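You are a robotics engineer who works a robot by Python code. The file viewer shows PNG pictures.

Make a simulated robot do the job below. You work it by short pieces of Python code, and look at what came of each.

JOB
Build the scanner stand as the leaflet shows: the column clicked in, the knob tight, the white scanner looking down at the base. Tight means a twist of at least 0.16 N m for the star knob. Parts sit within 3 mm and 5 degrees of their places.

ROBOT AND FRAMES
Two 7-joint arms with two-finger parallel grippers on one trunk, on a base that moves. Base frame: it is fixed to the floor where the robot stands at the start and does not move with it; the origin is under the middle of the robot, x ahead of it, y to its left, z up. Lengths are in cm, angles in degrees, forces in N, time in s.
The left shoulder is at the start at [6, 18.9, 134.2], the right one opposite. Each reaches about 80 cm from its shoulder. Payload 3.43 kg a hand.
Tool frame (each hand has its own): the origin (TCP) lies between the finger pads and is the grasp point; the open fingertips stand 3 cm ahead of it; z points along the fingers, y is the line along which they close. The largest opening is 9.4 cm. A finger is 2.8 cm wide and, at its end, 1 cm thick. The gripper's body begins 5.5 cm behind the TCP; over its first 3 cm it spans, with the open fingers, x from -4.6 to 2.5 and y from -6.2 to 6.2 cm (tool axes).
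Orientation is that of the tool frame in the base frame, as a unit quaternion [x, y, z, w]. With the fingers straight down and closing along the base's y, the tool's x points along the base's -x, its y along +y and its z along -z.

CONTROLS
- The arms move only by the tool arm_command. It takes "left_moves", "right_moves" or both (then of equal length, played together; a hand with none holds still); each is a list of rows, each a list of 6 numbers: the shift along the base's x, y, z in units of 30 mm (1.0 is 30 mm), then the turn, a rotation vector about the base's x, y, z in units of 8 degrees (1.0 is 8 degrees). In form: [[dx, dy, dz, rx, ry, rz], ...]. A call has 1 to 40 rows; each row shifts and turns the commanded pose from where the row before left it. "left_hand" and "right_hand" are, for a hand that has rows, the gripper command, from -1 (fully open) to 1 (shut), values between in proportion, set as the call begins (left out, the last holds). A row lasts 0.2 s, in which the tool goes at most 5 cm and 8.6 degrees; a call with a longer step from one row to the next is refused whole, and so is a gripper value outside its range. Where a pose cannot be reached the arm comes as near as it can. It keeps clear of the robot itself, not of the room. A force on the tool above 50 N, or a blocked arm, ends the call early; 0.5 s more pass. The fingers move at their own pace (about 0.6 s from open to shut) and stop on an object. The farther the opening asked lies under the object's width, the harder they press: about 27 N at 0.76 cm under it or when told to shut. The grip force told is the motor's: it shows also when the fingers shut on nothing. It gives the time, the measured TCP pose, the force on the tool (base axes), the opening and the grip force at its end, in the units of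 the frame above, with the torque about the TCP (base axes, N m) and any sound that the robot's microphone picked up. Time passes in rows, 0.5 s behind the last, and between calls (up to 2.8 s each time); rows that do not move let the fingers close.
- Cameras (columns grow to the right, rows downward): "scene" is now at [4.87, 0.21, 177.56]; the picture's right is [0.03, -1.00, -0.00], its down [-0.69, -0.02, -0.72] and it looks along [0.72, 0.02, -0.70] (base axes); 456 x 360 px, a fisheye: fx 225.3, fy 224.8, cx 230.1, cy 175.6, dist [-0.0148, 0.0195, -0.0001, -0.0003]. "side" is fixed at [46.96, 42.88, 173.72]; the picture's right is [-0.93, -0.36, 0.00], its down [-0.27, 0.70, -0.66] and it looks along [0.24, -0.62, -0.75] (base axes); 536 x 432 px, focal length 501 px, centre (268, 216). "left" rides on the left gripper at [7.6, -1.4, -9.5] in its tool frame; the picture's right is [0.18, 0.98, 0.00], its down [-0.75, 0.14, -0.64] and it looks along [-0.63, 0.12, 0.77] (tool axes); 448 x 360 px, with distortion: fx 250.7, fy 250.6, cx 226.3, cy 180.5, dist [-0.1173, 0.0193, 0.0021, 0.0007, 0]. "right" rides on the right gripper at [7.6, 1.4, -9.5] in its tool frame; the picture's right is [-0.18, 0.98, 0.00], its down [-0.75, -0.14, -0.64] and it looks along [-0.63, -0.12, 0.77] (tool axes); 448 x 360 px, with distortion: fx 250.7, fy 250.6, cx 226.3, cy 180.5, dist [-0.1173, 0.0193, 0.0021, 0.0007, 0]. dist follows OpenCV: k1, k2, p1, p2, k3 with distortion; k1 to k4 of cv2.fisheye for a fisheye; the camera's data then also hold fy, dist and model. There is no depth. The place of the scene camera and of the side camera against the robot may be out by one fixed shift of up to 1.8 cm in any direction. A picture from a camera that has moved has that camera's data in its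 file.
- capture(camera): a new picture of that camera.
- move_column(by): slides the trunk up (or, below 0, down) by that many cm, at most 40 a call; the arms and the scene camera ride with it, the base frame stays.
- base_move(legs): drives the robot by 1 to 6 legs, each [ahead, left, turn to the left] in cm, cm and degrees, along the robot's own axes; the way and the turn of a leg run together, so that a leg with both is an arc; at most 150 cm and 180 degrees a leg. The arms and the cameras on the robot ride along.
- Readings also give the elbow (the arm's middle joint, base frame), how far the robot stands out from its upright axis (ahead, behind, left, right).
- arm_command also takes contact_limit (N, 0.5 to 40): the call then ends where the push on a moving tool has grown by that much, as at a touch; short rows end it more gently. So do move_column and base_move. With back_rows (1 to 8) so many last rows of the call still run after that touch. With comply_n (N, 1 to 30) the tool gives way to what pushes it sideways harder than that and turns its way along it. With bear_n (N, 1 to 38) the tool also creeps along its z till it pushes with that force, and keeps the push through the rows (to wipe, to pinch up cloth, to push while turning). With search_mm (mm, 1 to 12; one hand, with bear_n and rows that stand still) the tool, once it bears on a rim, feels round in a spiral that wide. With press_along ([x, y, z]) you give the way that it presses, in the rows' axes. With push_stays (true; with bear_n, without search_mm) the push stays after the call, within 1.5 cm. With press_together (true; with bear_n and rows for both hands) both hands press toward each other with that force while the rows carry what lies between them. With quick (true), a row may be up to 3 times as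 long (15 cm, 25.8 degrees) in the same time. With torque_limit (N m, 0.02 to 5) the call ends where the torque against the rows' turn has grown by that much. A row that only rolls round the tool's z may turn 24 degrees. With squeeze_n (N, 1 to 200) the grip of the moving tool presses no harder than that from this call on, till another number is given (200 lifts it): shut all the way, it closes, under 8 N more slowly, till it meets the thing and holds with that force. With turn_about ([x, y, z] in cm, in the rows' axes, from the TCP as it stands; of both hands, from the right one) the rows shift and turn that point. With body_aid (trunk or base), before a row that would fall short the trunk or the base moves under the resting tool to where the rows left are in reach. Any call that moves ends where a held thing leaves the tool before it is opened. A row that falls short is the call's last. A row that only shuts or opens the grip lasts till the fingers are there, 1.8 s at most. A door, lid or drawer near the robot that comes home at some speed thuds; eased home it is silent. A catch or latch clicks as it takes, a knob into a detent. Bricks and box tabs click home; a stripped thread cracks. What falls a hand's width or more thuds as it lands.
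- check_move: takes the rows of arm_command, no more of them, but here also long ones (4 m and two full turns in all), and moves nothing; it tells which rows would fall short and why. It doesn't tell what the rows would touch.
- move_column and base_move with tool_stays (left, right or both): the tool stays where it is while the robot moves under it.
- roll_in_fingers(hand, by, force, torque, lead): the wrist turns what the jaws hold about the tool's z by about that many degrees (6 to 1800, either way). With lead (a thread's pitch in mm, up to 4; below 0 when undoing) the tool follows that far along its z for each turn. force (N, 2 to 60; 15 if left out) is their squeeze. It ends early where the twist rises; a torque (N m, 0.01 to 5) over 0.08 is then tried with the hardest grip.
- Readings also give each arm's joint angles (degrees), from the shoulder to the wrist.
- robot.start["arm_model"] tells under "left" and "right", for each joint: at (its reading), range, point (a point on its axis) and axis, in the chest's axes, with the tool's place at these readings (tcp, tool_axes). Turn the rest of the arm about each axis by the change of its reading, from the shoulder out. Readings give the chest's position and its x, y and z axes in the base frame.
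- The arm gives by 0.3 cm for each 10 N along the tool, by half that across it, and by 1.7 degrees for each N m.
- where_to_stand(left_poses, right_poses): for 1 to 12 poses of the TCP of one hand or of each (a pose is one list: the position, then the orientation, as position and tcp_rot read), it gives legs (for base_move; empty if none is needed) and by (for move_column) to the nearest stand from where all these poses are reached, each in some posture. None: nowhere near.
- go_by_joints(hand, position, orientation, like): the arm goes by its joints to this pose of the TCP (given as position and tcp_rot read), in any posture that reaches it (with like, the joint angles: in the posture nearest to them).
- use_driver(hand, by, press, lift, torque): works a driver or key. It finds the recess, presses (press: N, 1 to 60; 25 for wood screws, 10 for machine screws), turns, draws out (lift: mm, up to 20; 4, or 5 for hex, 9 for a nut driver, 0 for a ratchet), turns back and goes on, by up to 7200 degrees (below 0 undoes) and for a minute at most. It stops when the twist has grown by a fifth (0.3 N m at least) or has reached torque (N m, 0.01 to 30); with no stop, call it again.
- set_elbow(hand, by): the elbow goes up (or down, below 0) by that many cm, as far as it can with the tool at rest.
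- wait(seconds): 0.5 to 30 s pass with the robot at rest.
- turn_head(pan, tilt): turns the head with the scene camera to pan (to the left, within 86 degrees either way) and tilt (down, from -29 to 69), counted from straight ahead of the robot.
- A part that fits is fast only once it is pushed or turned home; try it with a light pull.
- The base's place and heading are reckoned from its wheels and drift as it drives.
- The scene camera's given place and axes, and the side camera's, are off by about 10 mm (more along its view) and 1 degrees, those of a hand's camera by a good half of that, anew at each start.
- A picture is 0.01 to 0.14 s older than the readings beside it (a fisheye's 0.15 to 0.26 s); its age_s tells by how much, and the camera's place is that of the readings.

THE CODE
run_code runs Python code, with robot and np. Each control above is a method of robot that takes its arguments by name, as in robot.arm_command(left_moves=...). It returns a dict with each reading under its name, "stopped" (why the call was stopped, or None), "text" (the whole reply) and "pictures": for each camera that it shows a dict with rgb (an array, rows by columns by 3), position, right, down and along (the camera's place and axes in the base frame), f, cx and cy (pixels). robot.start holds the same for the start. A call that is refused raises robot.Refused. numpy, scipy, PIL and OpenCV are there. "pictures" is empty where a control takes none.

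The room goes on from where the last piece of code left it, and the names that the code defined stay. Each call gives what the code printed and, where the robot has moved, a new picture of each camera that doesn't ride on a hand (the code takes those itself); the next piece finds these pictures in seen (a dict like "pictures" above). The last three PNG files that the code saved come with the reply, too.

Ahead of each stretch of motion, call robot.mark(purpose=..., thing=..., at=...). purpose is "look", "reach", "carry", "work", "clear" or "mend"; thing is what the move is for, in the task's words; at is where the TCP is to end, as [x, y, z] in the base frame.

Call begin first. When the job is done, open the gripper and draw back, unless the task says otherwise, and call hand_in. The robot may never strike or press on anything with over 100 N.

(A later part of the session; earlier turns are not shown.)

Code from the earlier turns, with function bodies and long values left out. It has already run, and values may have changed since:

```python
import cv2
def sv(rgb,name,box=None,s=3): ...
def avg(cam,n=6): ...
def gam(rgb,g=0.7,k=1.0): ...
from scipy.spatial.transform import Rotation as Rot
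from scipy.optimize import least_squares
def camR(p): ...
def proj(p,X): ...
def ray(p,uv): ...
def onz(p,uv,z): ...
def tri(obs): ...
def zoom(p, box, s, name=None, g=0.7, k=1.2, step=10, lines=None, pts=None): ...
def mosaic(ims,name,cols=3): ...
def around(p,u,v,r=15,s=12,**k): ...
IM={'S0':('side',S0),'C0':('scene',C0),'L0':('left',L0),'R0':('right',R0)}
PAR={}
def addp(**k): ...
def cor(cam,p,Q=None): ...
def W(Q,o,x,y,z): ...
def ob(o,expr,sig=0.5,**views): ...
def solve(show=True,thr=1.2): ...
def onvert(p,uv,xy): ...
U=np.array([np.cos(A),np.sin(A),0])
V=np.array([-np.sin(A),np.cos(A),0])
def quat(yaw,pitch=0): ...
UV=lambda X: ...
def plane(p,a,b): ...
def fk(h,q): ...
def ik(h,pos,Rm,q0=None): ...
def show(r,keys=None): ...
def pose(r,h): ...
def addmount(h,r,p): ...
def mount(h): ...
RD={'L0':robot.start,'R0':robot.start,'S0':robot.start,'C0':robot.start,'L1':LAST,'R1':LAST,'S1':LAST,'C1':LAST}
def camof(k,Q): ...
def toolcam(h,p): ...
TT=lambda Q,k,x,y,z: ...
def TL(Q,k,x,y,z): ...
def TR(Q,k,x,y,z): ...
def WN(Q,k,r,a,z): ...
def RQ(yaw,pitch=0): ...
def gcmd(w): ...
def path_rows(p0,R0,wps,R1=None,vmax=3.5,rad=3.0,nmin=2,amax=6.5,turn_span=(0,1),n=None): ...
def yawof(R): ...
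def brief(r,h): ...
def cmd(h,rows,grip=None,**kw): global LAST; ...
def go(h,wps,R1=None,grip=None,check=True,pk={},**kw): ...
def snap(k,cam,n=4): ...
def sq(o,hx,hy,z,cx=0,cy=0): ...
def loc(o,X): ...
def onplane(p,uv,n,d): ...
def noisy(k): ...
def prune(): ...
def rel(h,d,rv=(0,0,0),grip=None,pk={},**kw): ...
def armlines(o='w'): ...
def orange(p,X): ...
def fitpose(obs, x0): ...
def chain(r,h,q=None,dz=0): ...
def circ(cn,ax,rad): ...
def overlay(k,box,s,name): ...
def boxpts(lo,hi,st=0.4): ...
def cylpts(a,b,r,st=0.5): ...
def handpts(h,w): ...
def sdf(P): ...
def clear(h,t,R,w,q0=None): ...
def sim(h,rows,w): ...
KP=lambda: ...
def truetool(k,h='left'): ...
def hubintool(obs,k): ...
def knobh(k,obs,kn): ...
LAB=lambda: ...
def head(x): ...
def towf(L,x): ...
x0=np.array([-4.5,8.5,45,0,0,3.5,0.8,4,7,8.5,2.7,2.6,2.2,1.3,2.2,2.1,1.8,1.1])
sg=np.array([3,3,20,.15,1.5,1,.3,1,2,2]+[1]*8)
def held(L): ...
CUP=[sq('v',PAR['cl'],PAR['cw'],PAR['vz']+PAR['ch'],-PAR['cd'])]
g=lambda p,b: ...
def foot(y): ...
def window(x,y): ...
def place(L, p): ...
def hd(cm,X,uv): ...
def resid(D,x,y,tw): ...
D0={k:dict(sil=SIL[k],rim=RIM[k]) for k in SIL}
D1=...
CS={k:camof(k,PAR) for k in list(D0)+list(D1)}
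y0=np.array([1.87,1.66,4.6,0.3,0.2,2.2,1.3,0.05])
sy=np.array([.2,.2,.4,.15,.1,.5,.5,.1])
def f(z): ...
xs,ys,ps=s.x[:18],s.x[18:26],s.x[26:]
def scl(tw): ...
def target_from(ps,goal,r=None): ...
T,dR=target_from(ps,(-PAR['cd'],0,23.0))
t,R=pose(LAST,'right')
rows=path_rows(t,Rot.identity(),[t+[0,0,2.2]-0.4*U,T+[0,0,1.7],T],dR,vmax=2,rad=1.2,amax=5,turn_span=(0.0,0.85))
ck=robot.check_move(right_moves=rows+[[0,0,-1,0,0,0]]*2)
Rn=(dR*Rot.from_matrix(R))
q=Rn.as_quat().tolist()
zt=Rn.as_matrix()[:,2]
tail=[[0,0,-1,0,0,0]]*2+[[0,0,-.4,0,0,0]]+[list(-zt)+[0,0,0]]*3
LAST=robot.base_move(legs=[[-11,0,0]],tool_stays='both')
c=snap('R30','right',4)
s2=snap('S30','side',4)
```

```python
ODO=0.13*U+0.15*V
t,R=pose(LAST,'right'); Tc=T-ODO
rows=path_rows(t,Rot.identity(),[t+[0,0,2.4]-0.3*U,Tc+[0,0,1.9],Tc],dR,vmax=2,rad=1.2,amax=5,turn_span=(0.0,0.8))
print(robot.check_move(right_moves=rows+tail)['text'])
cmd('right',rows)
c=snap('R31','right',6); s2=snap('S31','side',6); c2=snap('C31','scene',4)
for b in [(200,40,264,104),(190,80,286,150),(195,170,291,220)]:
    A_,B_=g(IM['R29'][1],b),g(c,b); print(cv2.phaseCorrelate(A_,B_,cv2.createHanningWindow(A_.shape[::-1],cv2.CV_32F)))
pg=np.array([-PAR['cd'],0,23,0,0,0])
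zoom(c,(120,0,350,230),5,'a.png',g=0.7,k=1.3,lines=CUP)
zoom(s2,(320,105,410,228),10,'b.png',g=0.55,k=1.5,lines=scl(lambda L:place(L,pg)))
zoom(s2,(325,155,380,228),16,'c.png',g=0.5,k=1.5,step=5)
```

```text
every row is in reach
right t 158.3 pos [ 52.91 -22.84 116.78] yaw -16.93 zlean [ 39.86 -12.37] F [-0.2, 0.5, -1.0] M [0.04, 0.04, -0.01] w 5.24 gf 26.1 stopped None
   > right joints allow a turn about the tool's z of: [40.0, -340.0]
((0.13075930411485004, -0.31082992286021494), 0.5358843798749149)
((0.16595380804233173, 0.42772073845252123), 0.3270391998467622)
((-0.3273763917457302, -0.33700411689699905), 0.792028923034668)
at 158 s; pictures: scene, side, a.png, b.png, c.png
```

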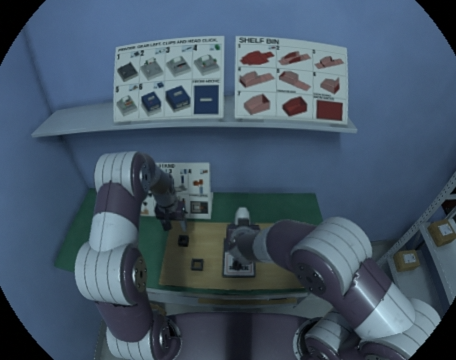

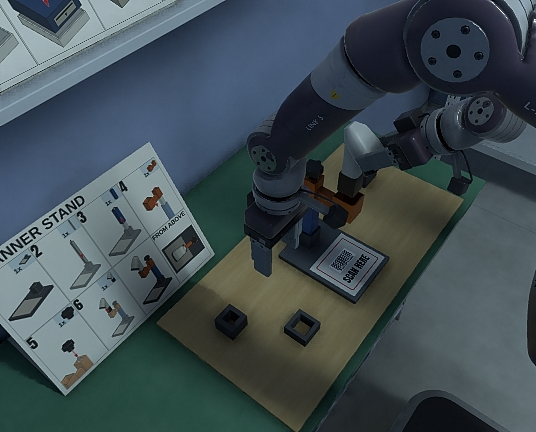

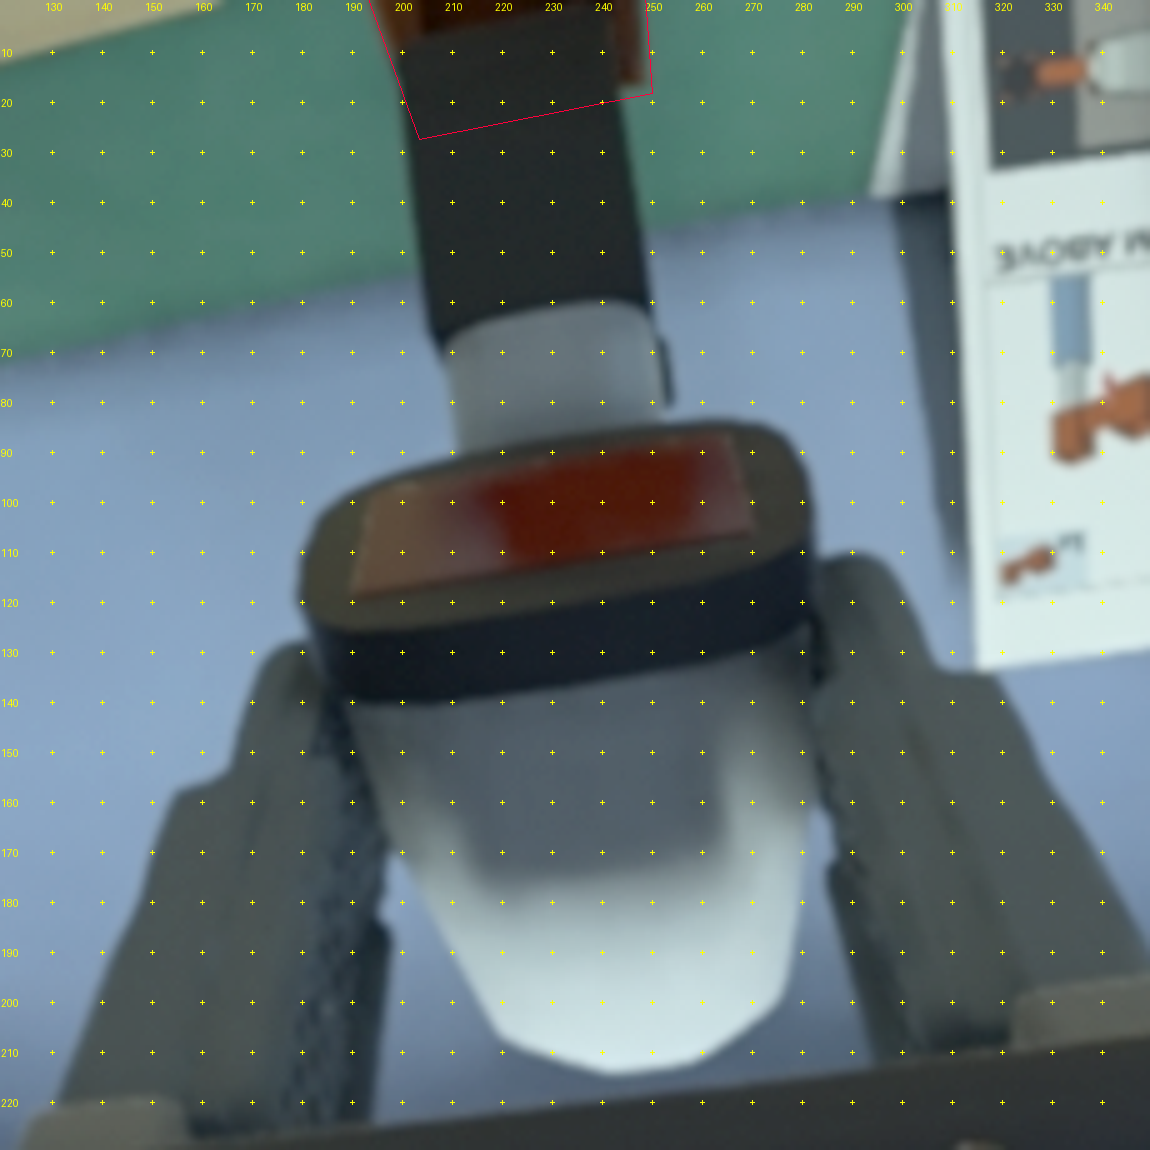

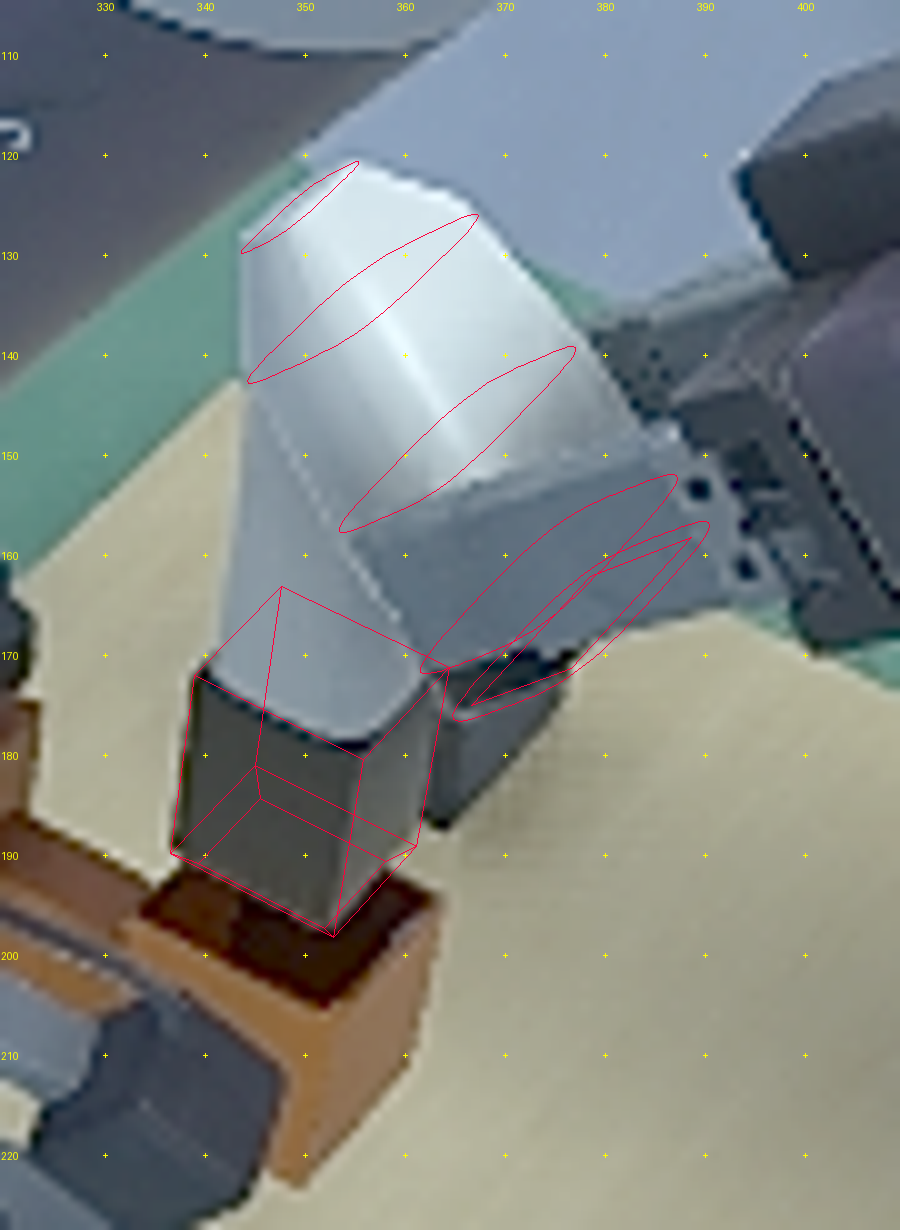

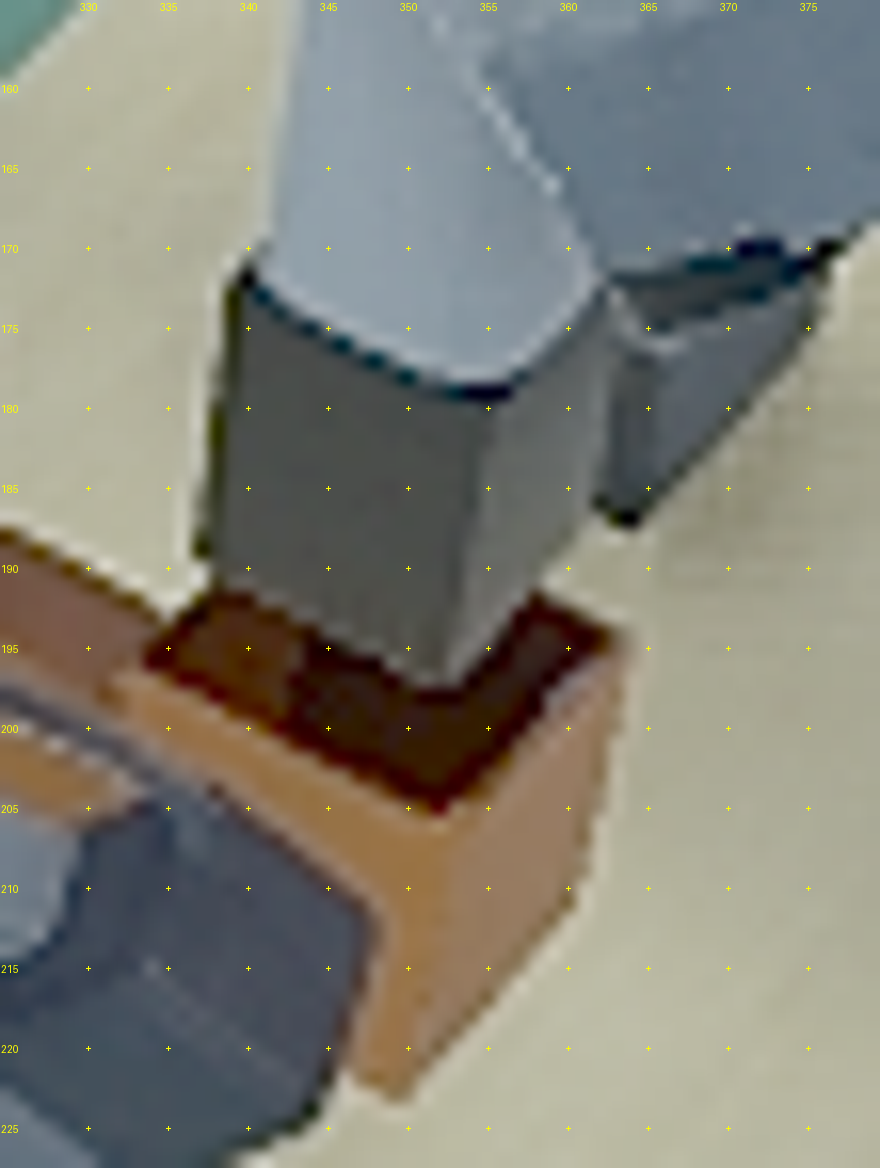

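```python
zoom(c,(180,0,270,45),14,'a.png',g=0.5,k=2.0,step=5,lines=CUP)
def held2(L,k0='R29',k1='R31'):
    t0,R0=truetool(k0,'right'); t,R=truetool(k1,'right'); return (np.array(L)-t0)@R0@R.T+t
print('by readings: foot',[loc('v',X) for X in held2(place(np.array([[0,0,0],[0,0,5.]]),ps))])
CS['S31']=camof('S31',PAR)
D2={'S31':dict(sil=[(343.3,128),(349,123.3),(355,120.3),(365,124),(372,132),(377,138.5),(383,146.5),(343.3,135),(344,142),(350,152.5),(356,162),(365,176.3),(372,173.7)],foot=[(338.6,173),(337.7,180),(336.5,188.5),(340,191.5),(346,194.8),(351.5,197.5),(355,195),(358,191.5),(361.3,187)],fp=[(8,(338.8,171.7)),(11,(355.3,180))])}
s=least_squares(lambda p:np.r_[np.array(resid(D2,xs,ys,lambda L:place(L,p)))/0.5,(p-[-PAR['cd'],0,23.08,0,0,0])/[1,1,.1,.7,1.5,.5]],pg,loss='soft_l1'); print('side view',s.x,-PAR['cd'])
```

```text
by readings: foot [array([-8.6  , -0.12 , 23.149]), array([-8.578, -0.135, 28.149])]
side view [-8.438  0.045 23.097 -0.001  0.253  0.181] -8.482342686164973
at 158 s; pictures: a.png
```

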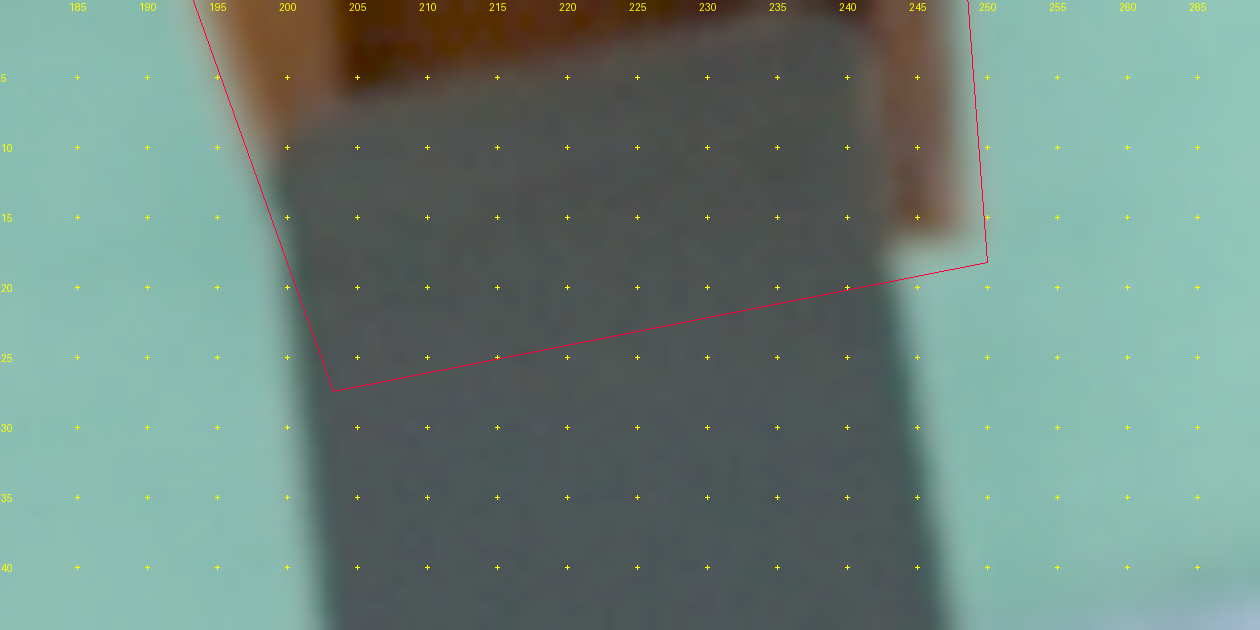

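```python
t,R=pose(LAST,'right')
robot.mark(purpose='carry',thing='white scanner',at=(t-[0,0,5.7]).round(1).tolist())
rel('right',[[0,0,-6.3]],pk=dict(vmax=0.5),contact_limit=4)
print('went down',t[2]-LAST['right_position'][2])
c=snap('R32','right',6); s2=snap('S32','side',6)
pg2=np.array([-PAR['cd'],0,23.1-(t[2]-LAST['right_position'][2]),0,0,0]); print(pg2)
zoom(c,(120,0,350,230),5,'a.png',g=0.6,k=1.5,lines=CUP)
zoom(s2,(320,115,410,228),10,'b.png',g=0.55,k=1.5,lines=scl(lambda L:place(L,pg2)))
```

```text
right t 161.7 pos [ 52.79 -22.72 111.03] yaw -16.99 zlean [ 39.86 -12.31] F [-0.2, -0.3, -1.6] M [0.04, 0.08, -0.04] w 5.24 gf 26.6 stopped stopped in row 15 (right hand): the force on the tool changed by as much as was asked; the commanded pose now lies on the row's line, as far along as the tool got
   > right joints allow a turn about the tool's z of: [20.0, -350.0]
   > stopped in row 15 (right hand): the force on the tool changed by as much as was asked; the commanded pose now lies on the row's line, as far along as the tool got
went down 5.75
[-8.482  0.    17.35   0.     0.     0.   ]
at 162 s; pictures: scene, side, a.png, b.png
```

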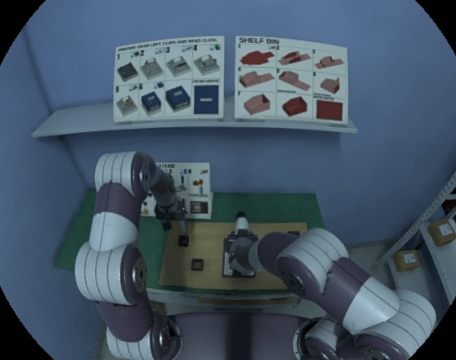

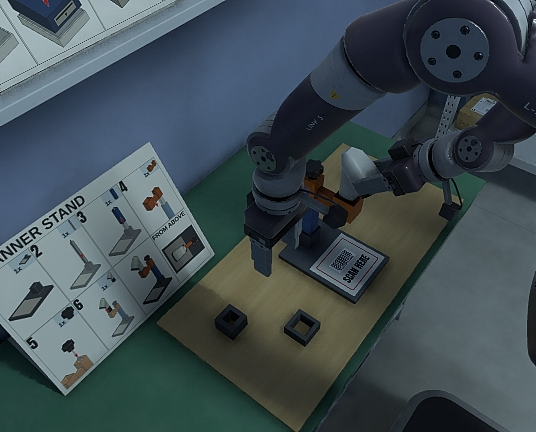

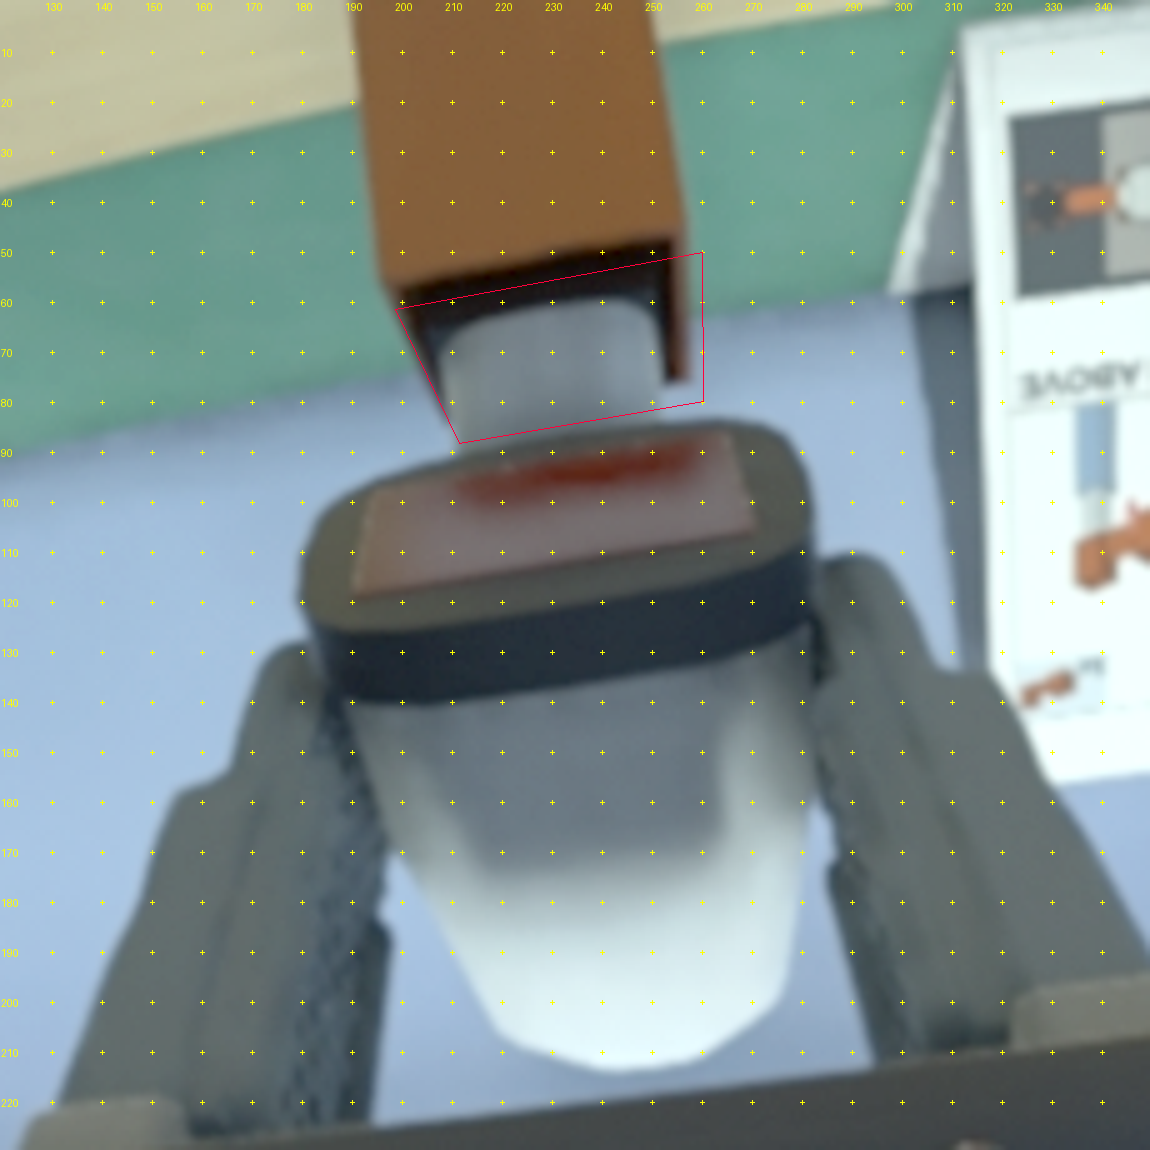

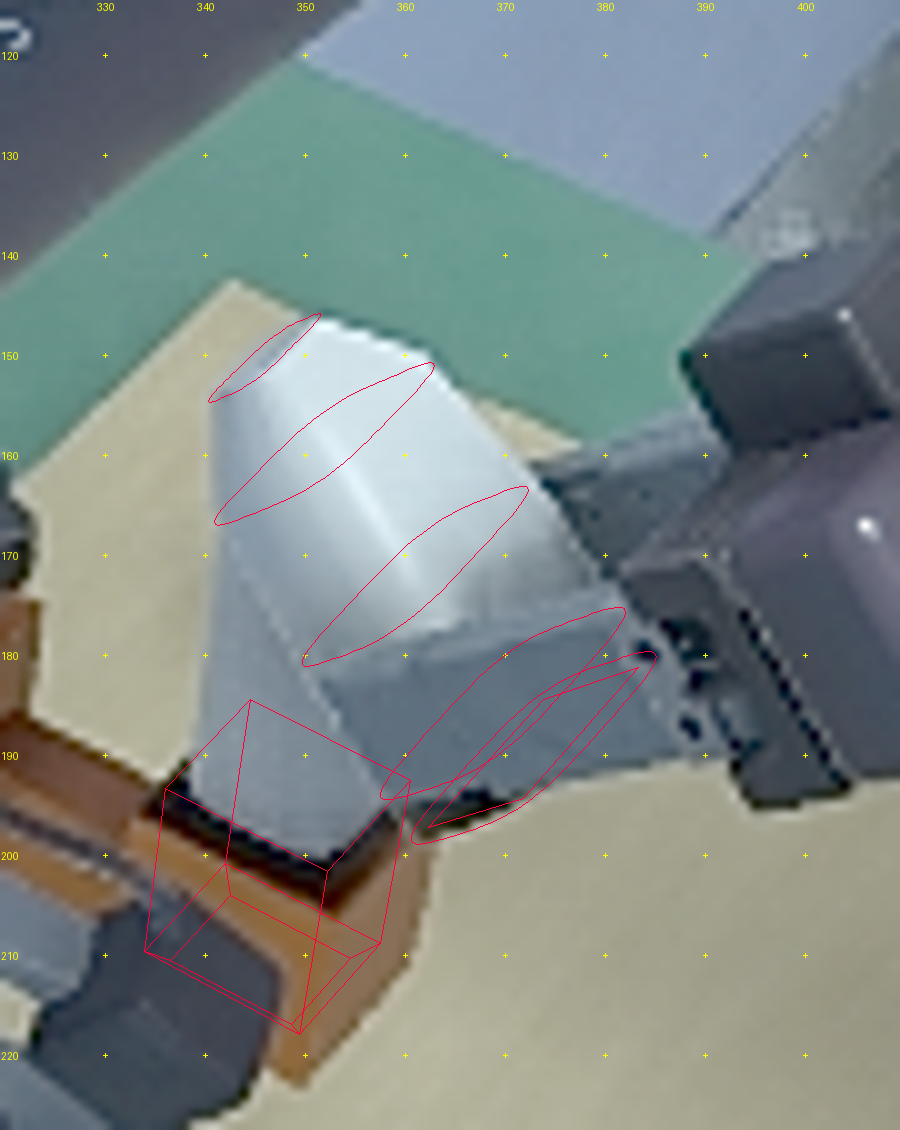

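```python
t,R=pose(LAST,'right'); zt=R[:,2]; Tend=t-11*zt-5*V+[0,0,1.5]
rows=path_rows(t,Rot.identity(),[t-7.5*zt,Tend],None,vmax=2.8,rad=2.0)
ck=robot.check_move(right_moves=rows); print(ck['text'])
assert 'every row' in ck['text']
robot.mark(purpose='clear',thing='white scanner',at=Tend.round(1).tolist())
cmd('right',[[0]*6],-1.0)
cmd('right',rows)
c=snap('R33','right',6); s2=snap('S33','side',6); c2=snap('C33','scene',4)
zoom(c,(100,0,448,230),4,g=0.7,k=1.3,step=0).rotate(180).save('a.png')
mosaic([zoom(s2,(295,135,400,310),6,g=0.6,k=1.4,lines=scl(lambda L:place(L,pg2))+LAB()),zoom(s2,(295,135,400,310),6,g=0.6,k=1.4,step=0)],'b.png',2)
zoom(s2,(298,140,392,228),13,'c.png',g=0.55,k=1.4,step=5)
```

```text
every row is in reach
right t 162.6 pos [ 52.87 -22.8  111.14] yaw -16.89 zlean [ 39.81 -12.26] F [-0.3, 0.2, 0.0] M [0.01, 0.04, 0.01] w 9.39 gf 0.0 stopped None
   > left_mean force: [-0.41, -0.09, 0.07]
   > right_mean force: [-0.59, 0.22, -0.24]
   > right joints allow a turn about the tool's z of: [20.0, -350.0]
right t 164.6 pos [ 43.95 -25.29 120.14] yaw -16.84 zlean [ 39.97 -12.17] F [0.4, -0.2, -0.1] M [-0.01, 0.02, -0.01] w 9.39 gf 0.0 stopped None
   > right joints allow a turn about the tool's z of: [10.0, -350.0]
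at 165 s; pictures: scene, side, a.png, b.png, c.png
```

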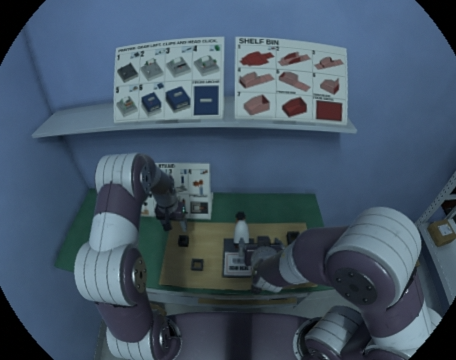

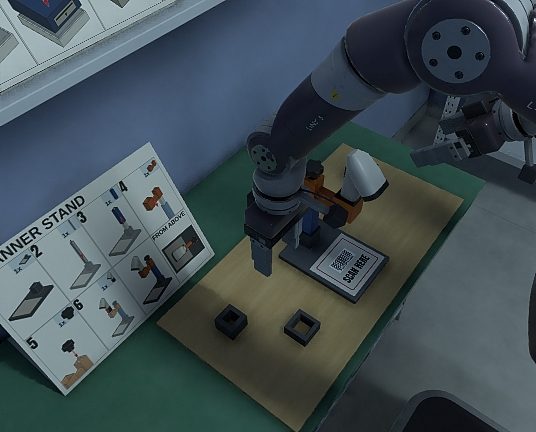

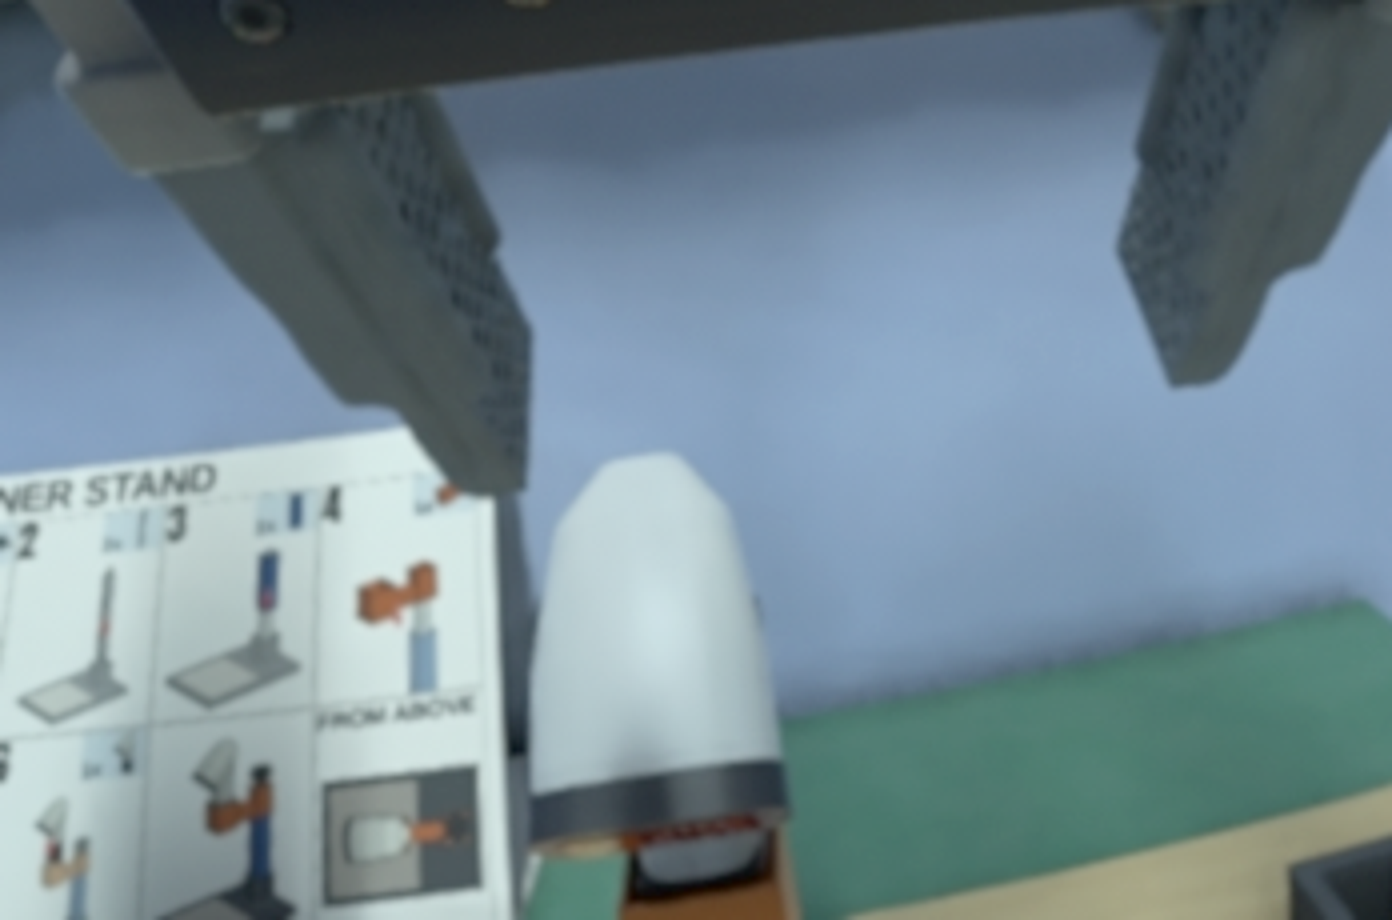

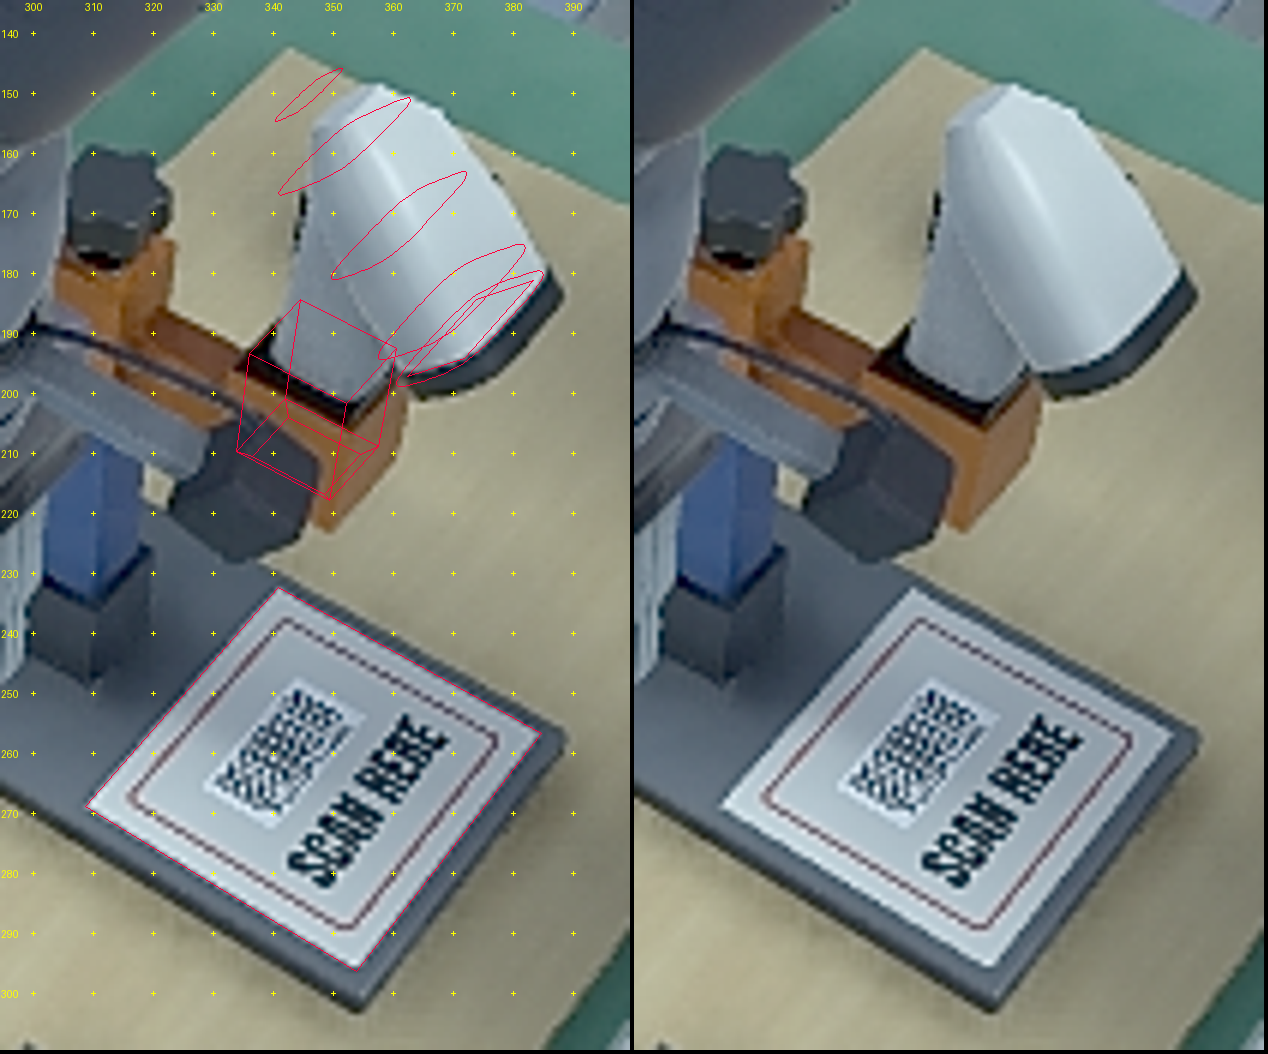

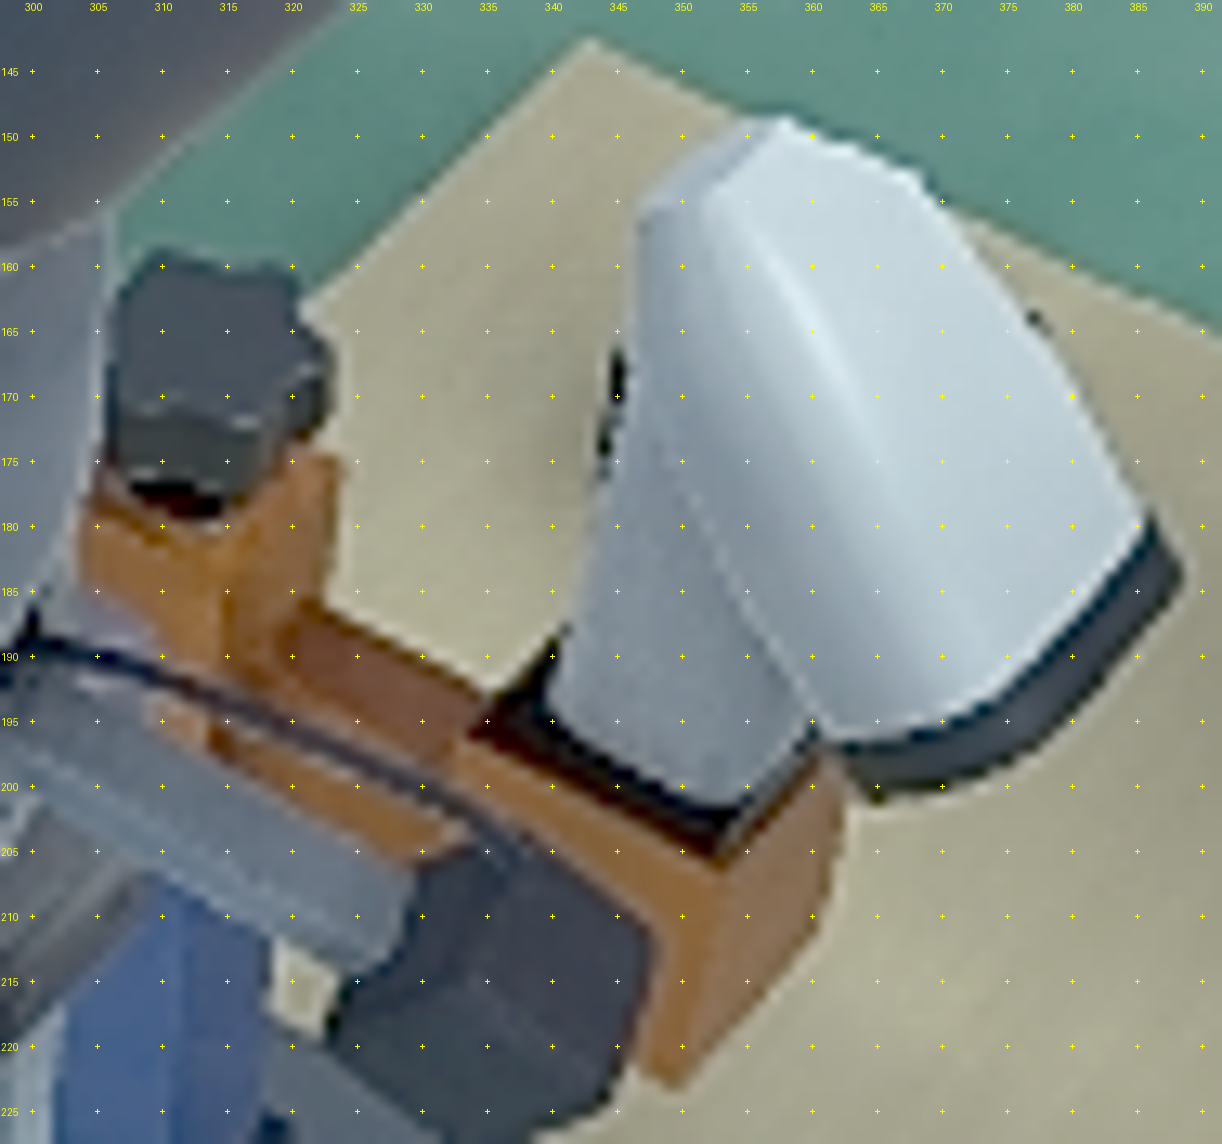

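```python
for k in ('S32','S33'): CS[k]=camof(k,PAR)
D3={'S33':dict(sil=[(346.5,156),(350.5,151.5),(356.5,148),(362,150),(368,152.7),(374,160),(380,168.5),(386,178.3),(388.7,184),(384,190),(377.5,197.3),(371,200.3),(364,201.3),(360,195.5),(354,185),(349,175),(346.3,163)],rim=[(385.3,180),(380,186.5),(374,193.3),(368,195.8),(362,196.3)])}
D4={'S32':dict(sil=[(340.3,154),(345,150),(351.3,146),(356,147.5),(362.3,150),(368,156.5),(373,163),(379,172),(340.5,162),(344,172),(349,180),(361,198.3)])}
def lean(L,h): return Rot.from_euler('y',h[0],degrees=True).apply(L)+[h[1],0,0]
def f(z):
    x,y=z[:18],z[18:26]; p1,p2,p3,p4=z[26:50].reshape(4,6); h=z[50:]
    r=resid(D0,x,y,lambda L:towf(lean(L,h),x))+resid(D1,x,y,lambda L:place(L,p1))+resid(D2,x,y,lambda L:place(L,p2))+resid(D3,x,y,lambda L:place(L,p3))+resid(D4,x,y,lambda L:place(L,p4))
    pr=np.r_[(p2-[-8.48,0,23.1,0,0,0])/[1,1,.15,.7,5,.5],(p3-[-8.48,0,17.45,0,0,0])/[.15,.1,.5,1.5,10,1.5],(p4-[-8.48,0,17.35,0,0,0])/[.15,.1,.5,1.5,10,1.5],(p1[4]-p2[4]-46.5)/.3,(p4[4]-p2[4])/.3,(p2[2]-p4[2]-5.72)/.07,h[0]/10,h[1]/0.1]
    return np.r_[np.array(r)/0.5,(x-x0)/sg,(y-y0)/sy,pr]
s=least_squares(f,np.r_[xs,ys,ps,pg,pg2+[0,0,0,0,-4,0],pg2,0,0],loss='soft_l1'); sd=np.sqrt(np.diag(np.linalg.inv(s.jac.T@s.jac)))
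print(s.x[:18],s.x[18:26],s.x[26:50].reshape(4,6),sd[26:50].reshape(4,6),'holder lean',s.x[50:],sd[50:],np.sqrt(np.mean(s.fun**2)),sep='\n')
mosaic([zoom(camof('L24',PAR),(270,0,410,115),7,g=0.6,k=1.4),zoom(camof('L13',PAR),(180,0,320,60),7,g=0.6,k=1.4)],'a.png',1)
zoom(camof('L2',PAR),(92,5,158,75),14,'b.png',g=0.55,k=1.4,step=5)
```

```text
[-4.701  8.994 42.393 -0.002  0.594  3.637  1.034  3.93   6.931  8.847  2.801  2.649  2.265  1.266  1.882  1.627  1.853  0.785]
[1.797 1.526 5.037 0.322 0.381 2.096 1.256 0.008]
[[-16.773   0.179  22.969   0.791  46.51    0.765]
 [ -8.438   0.061  23.123   0.008   0.001   0.176]
 [ -8.453  -0.     17.669   0.051  -5.39   -0.61 ]
 [ -8.502  -0.     17.398  -0.213  -0.02    0.125]]
[[0.052 0.017 0.045 0.394 0.686 0.275]
 [0.071 0.135 0.119 0.618 0.665 0.385]
 [0.132 0.097 0.257 1.016 0.966 1.018]
 [0.1   0.096 0.126 1.302 0.704 0.699]]
holder lean
[ 0.058 -0.067]
[0.748 0.098]
1.1807195207049752
at 165 s; pictures: a.png, b.png
```

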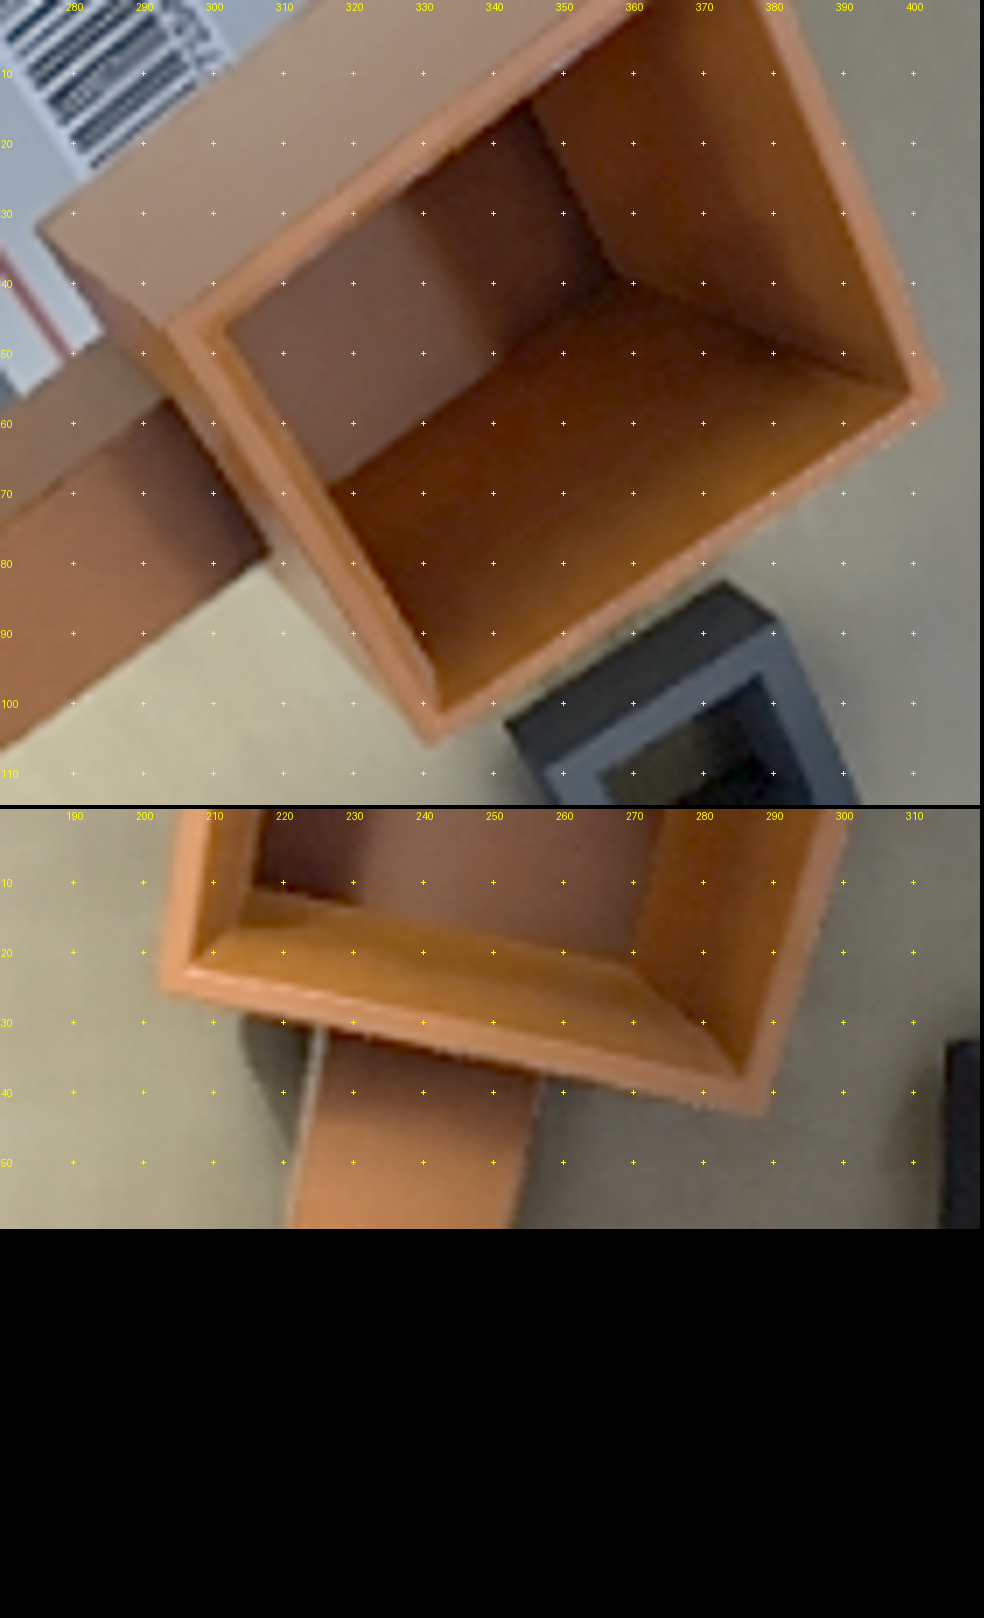

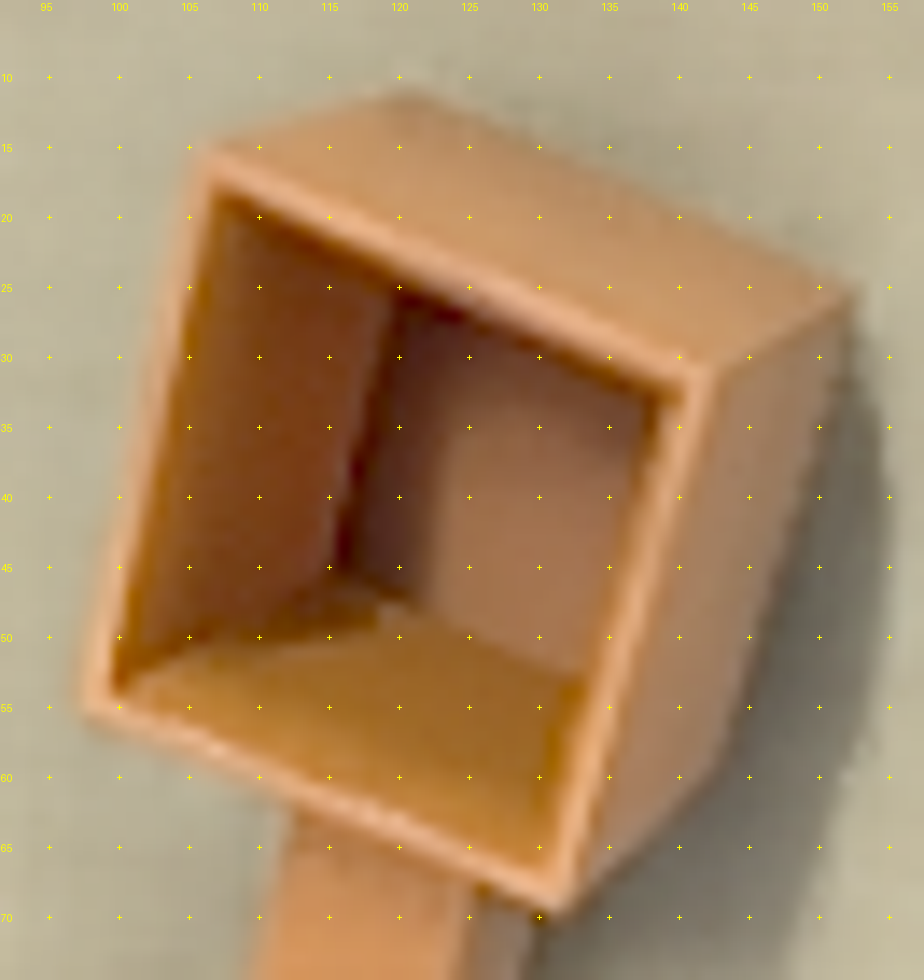

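```python
def inarm(k,o,dz=0):
    q=dict(camof(k,PAR)); Z=Rot.from_euler('z',-PAR[o+'a'],degrees=True).as_matrix()
    R=Z@camR(q); q['position']=loc(o,q['position'])+[PAR['cd'],0,-dz]; q['right'],q['down'],q['along']=R.T; return q
a1,a2,a13,a14,a24,a21=inarm('L1','o'),inarm('L2','o'),inarm('L13','w'),inarm('L16','v',PAR['vz']),inarm('L24','v',PAR['vz']),inarm('L20','v',PAR['vz'])
print('rear right',tri([(a2,(115.5,45.5)),(a14,(212,16.5))]))
print('rear left',tri([(a1,(265,107.5)),(a14,(277,29))]))
for z in (0.3,0.5): print('front left',onz(a24,(358.5,38.5),z),'ref outer',onz(a24,(274.3,32),0))
print('top inner',[onz(a24,uv,PAR['ch']) for uv in [(399.5,55.3),(332.3,101.3),(297.5,46.5)]],'outer',[onz(a24,uv,PAR['ch']) for uv in [(404.6,56.8),(330.8,106.5),(292.5,45.3)]])
c=snap('R34','right',8); s2=snap('S34','side',8); l2=snap('L34','left',6)
xs,ys=s.x[:18],s.x[18:26]; p3=s.x[38:44]; p4=s.x[44:50]
zoom(c,(230,0,340,130),8,'a.png',g=0.7,k=1.2,lines=scl(lambda L:place(L,p3)-ODO)[:5]+[list(np.array(CUP[0])-ODO)])
zoom(l2,(0,0,448,260),3,'b.png',g=0.7,k=1.2,step=20)
print(LAST['right_joint angles'],loc('v',pose(LAST,'right')[0]),loc('v',pose(RD['R32'],'right')[0]))
```

```text
rear right (array([ 1.964, -1.707,  0.128]), [[-0.1, -0.2], [0.3, 0.4]])
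rear left (array([1.923, 1.693, 0.34 ]), [[0.2, -0.0], [-0.7, 0.2]])
front left [-1.946  1.697  0.3  ] ref outer [ 2.306 -2.087  0.   ]
front left [-1.889  1.607  0.5  ] ref outer [ 2.306 -2.087  0.   ]
top inner [array([-2.127,  1.778,  4.9  ]), array([1.986, 1.839, 4.9  ]), array([ 2.009, -1.939,  4.9  ])] outer [array([-2.338,  2.029,  4.9  ]), array([2.2  , 2.074, 4.9  ]), array([ 2.174, -2.145,  4.9  ])]
[-40.7, -19.1, 61.8, 120.0, -124.4, 35.1, 160.2] [-21.332  -5.12   39.111] [-13.582  -0.15   30.001]
at 165 s; pictures: a.png, b.png
```

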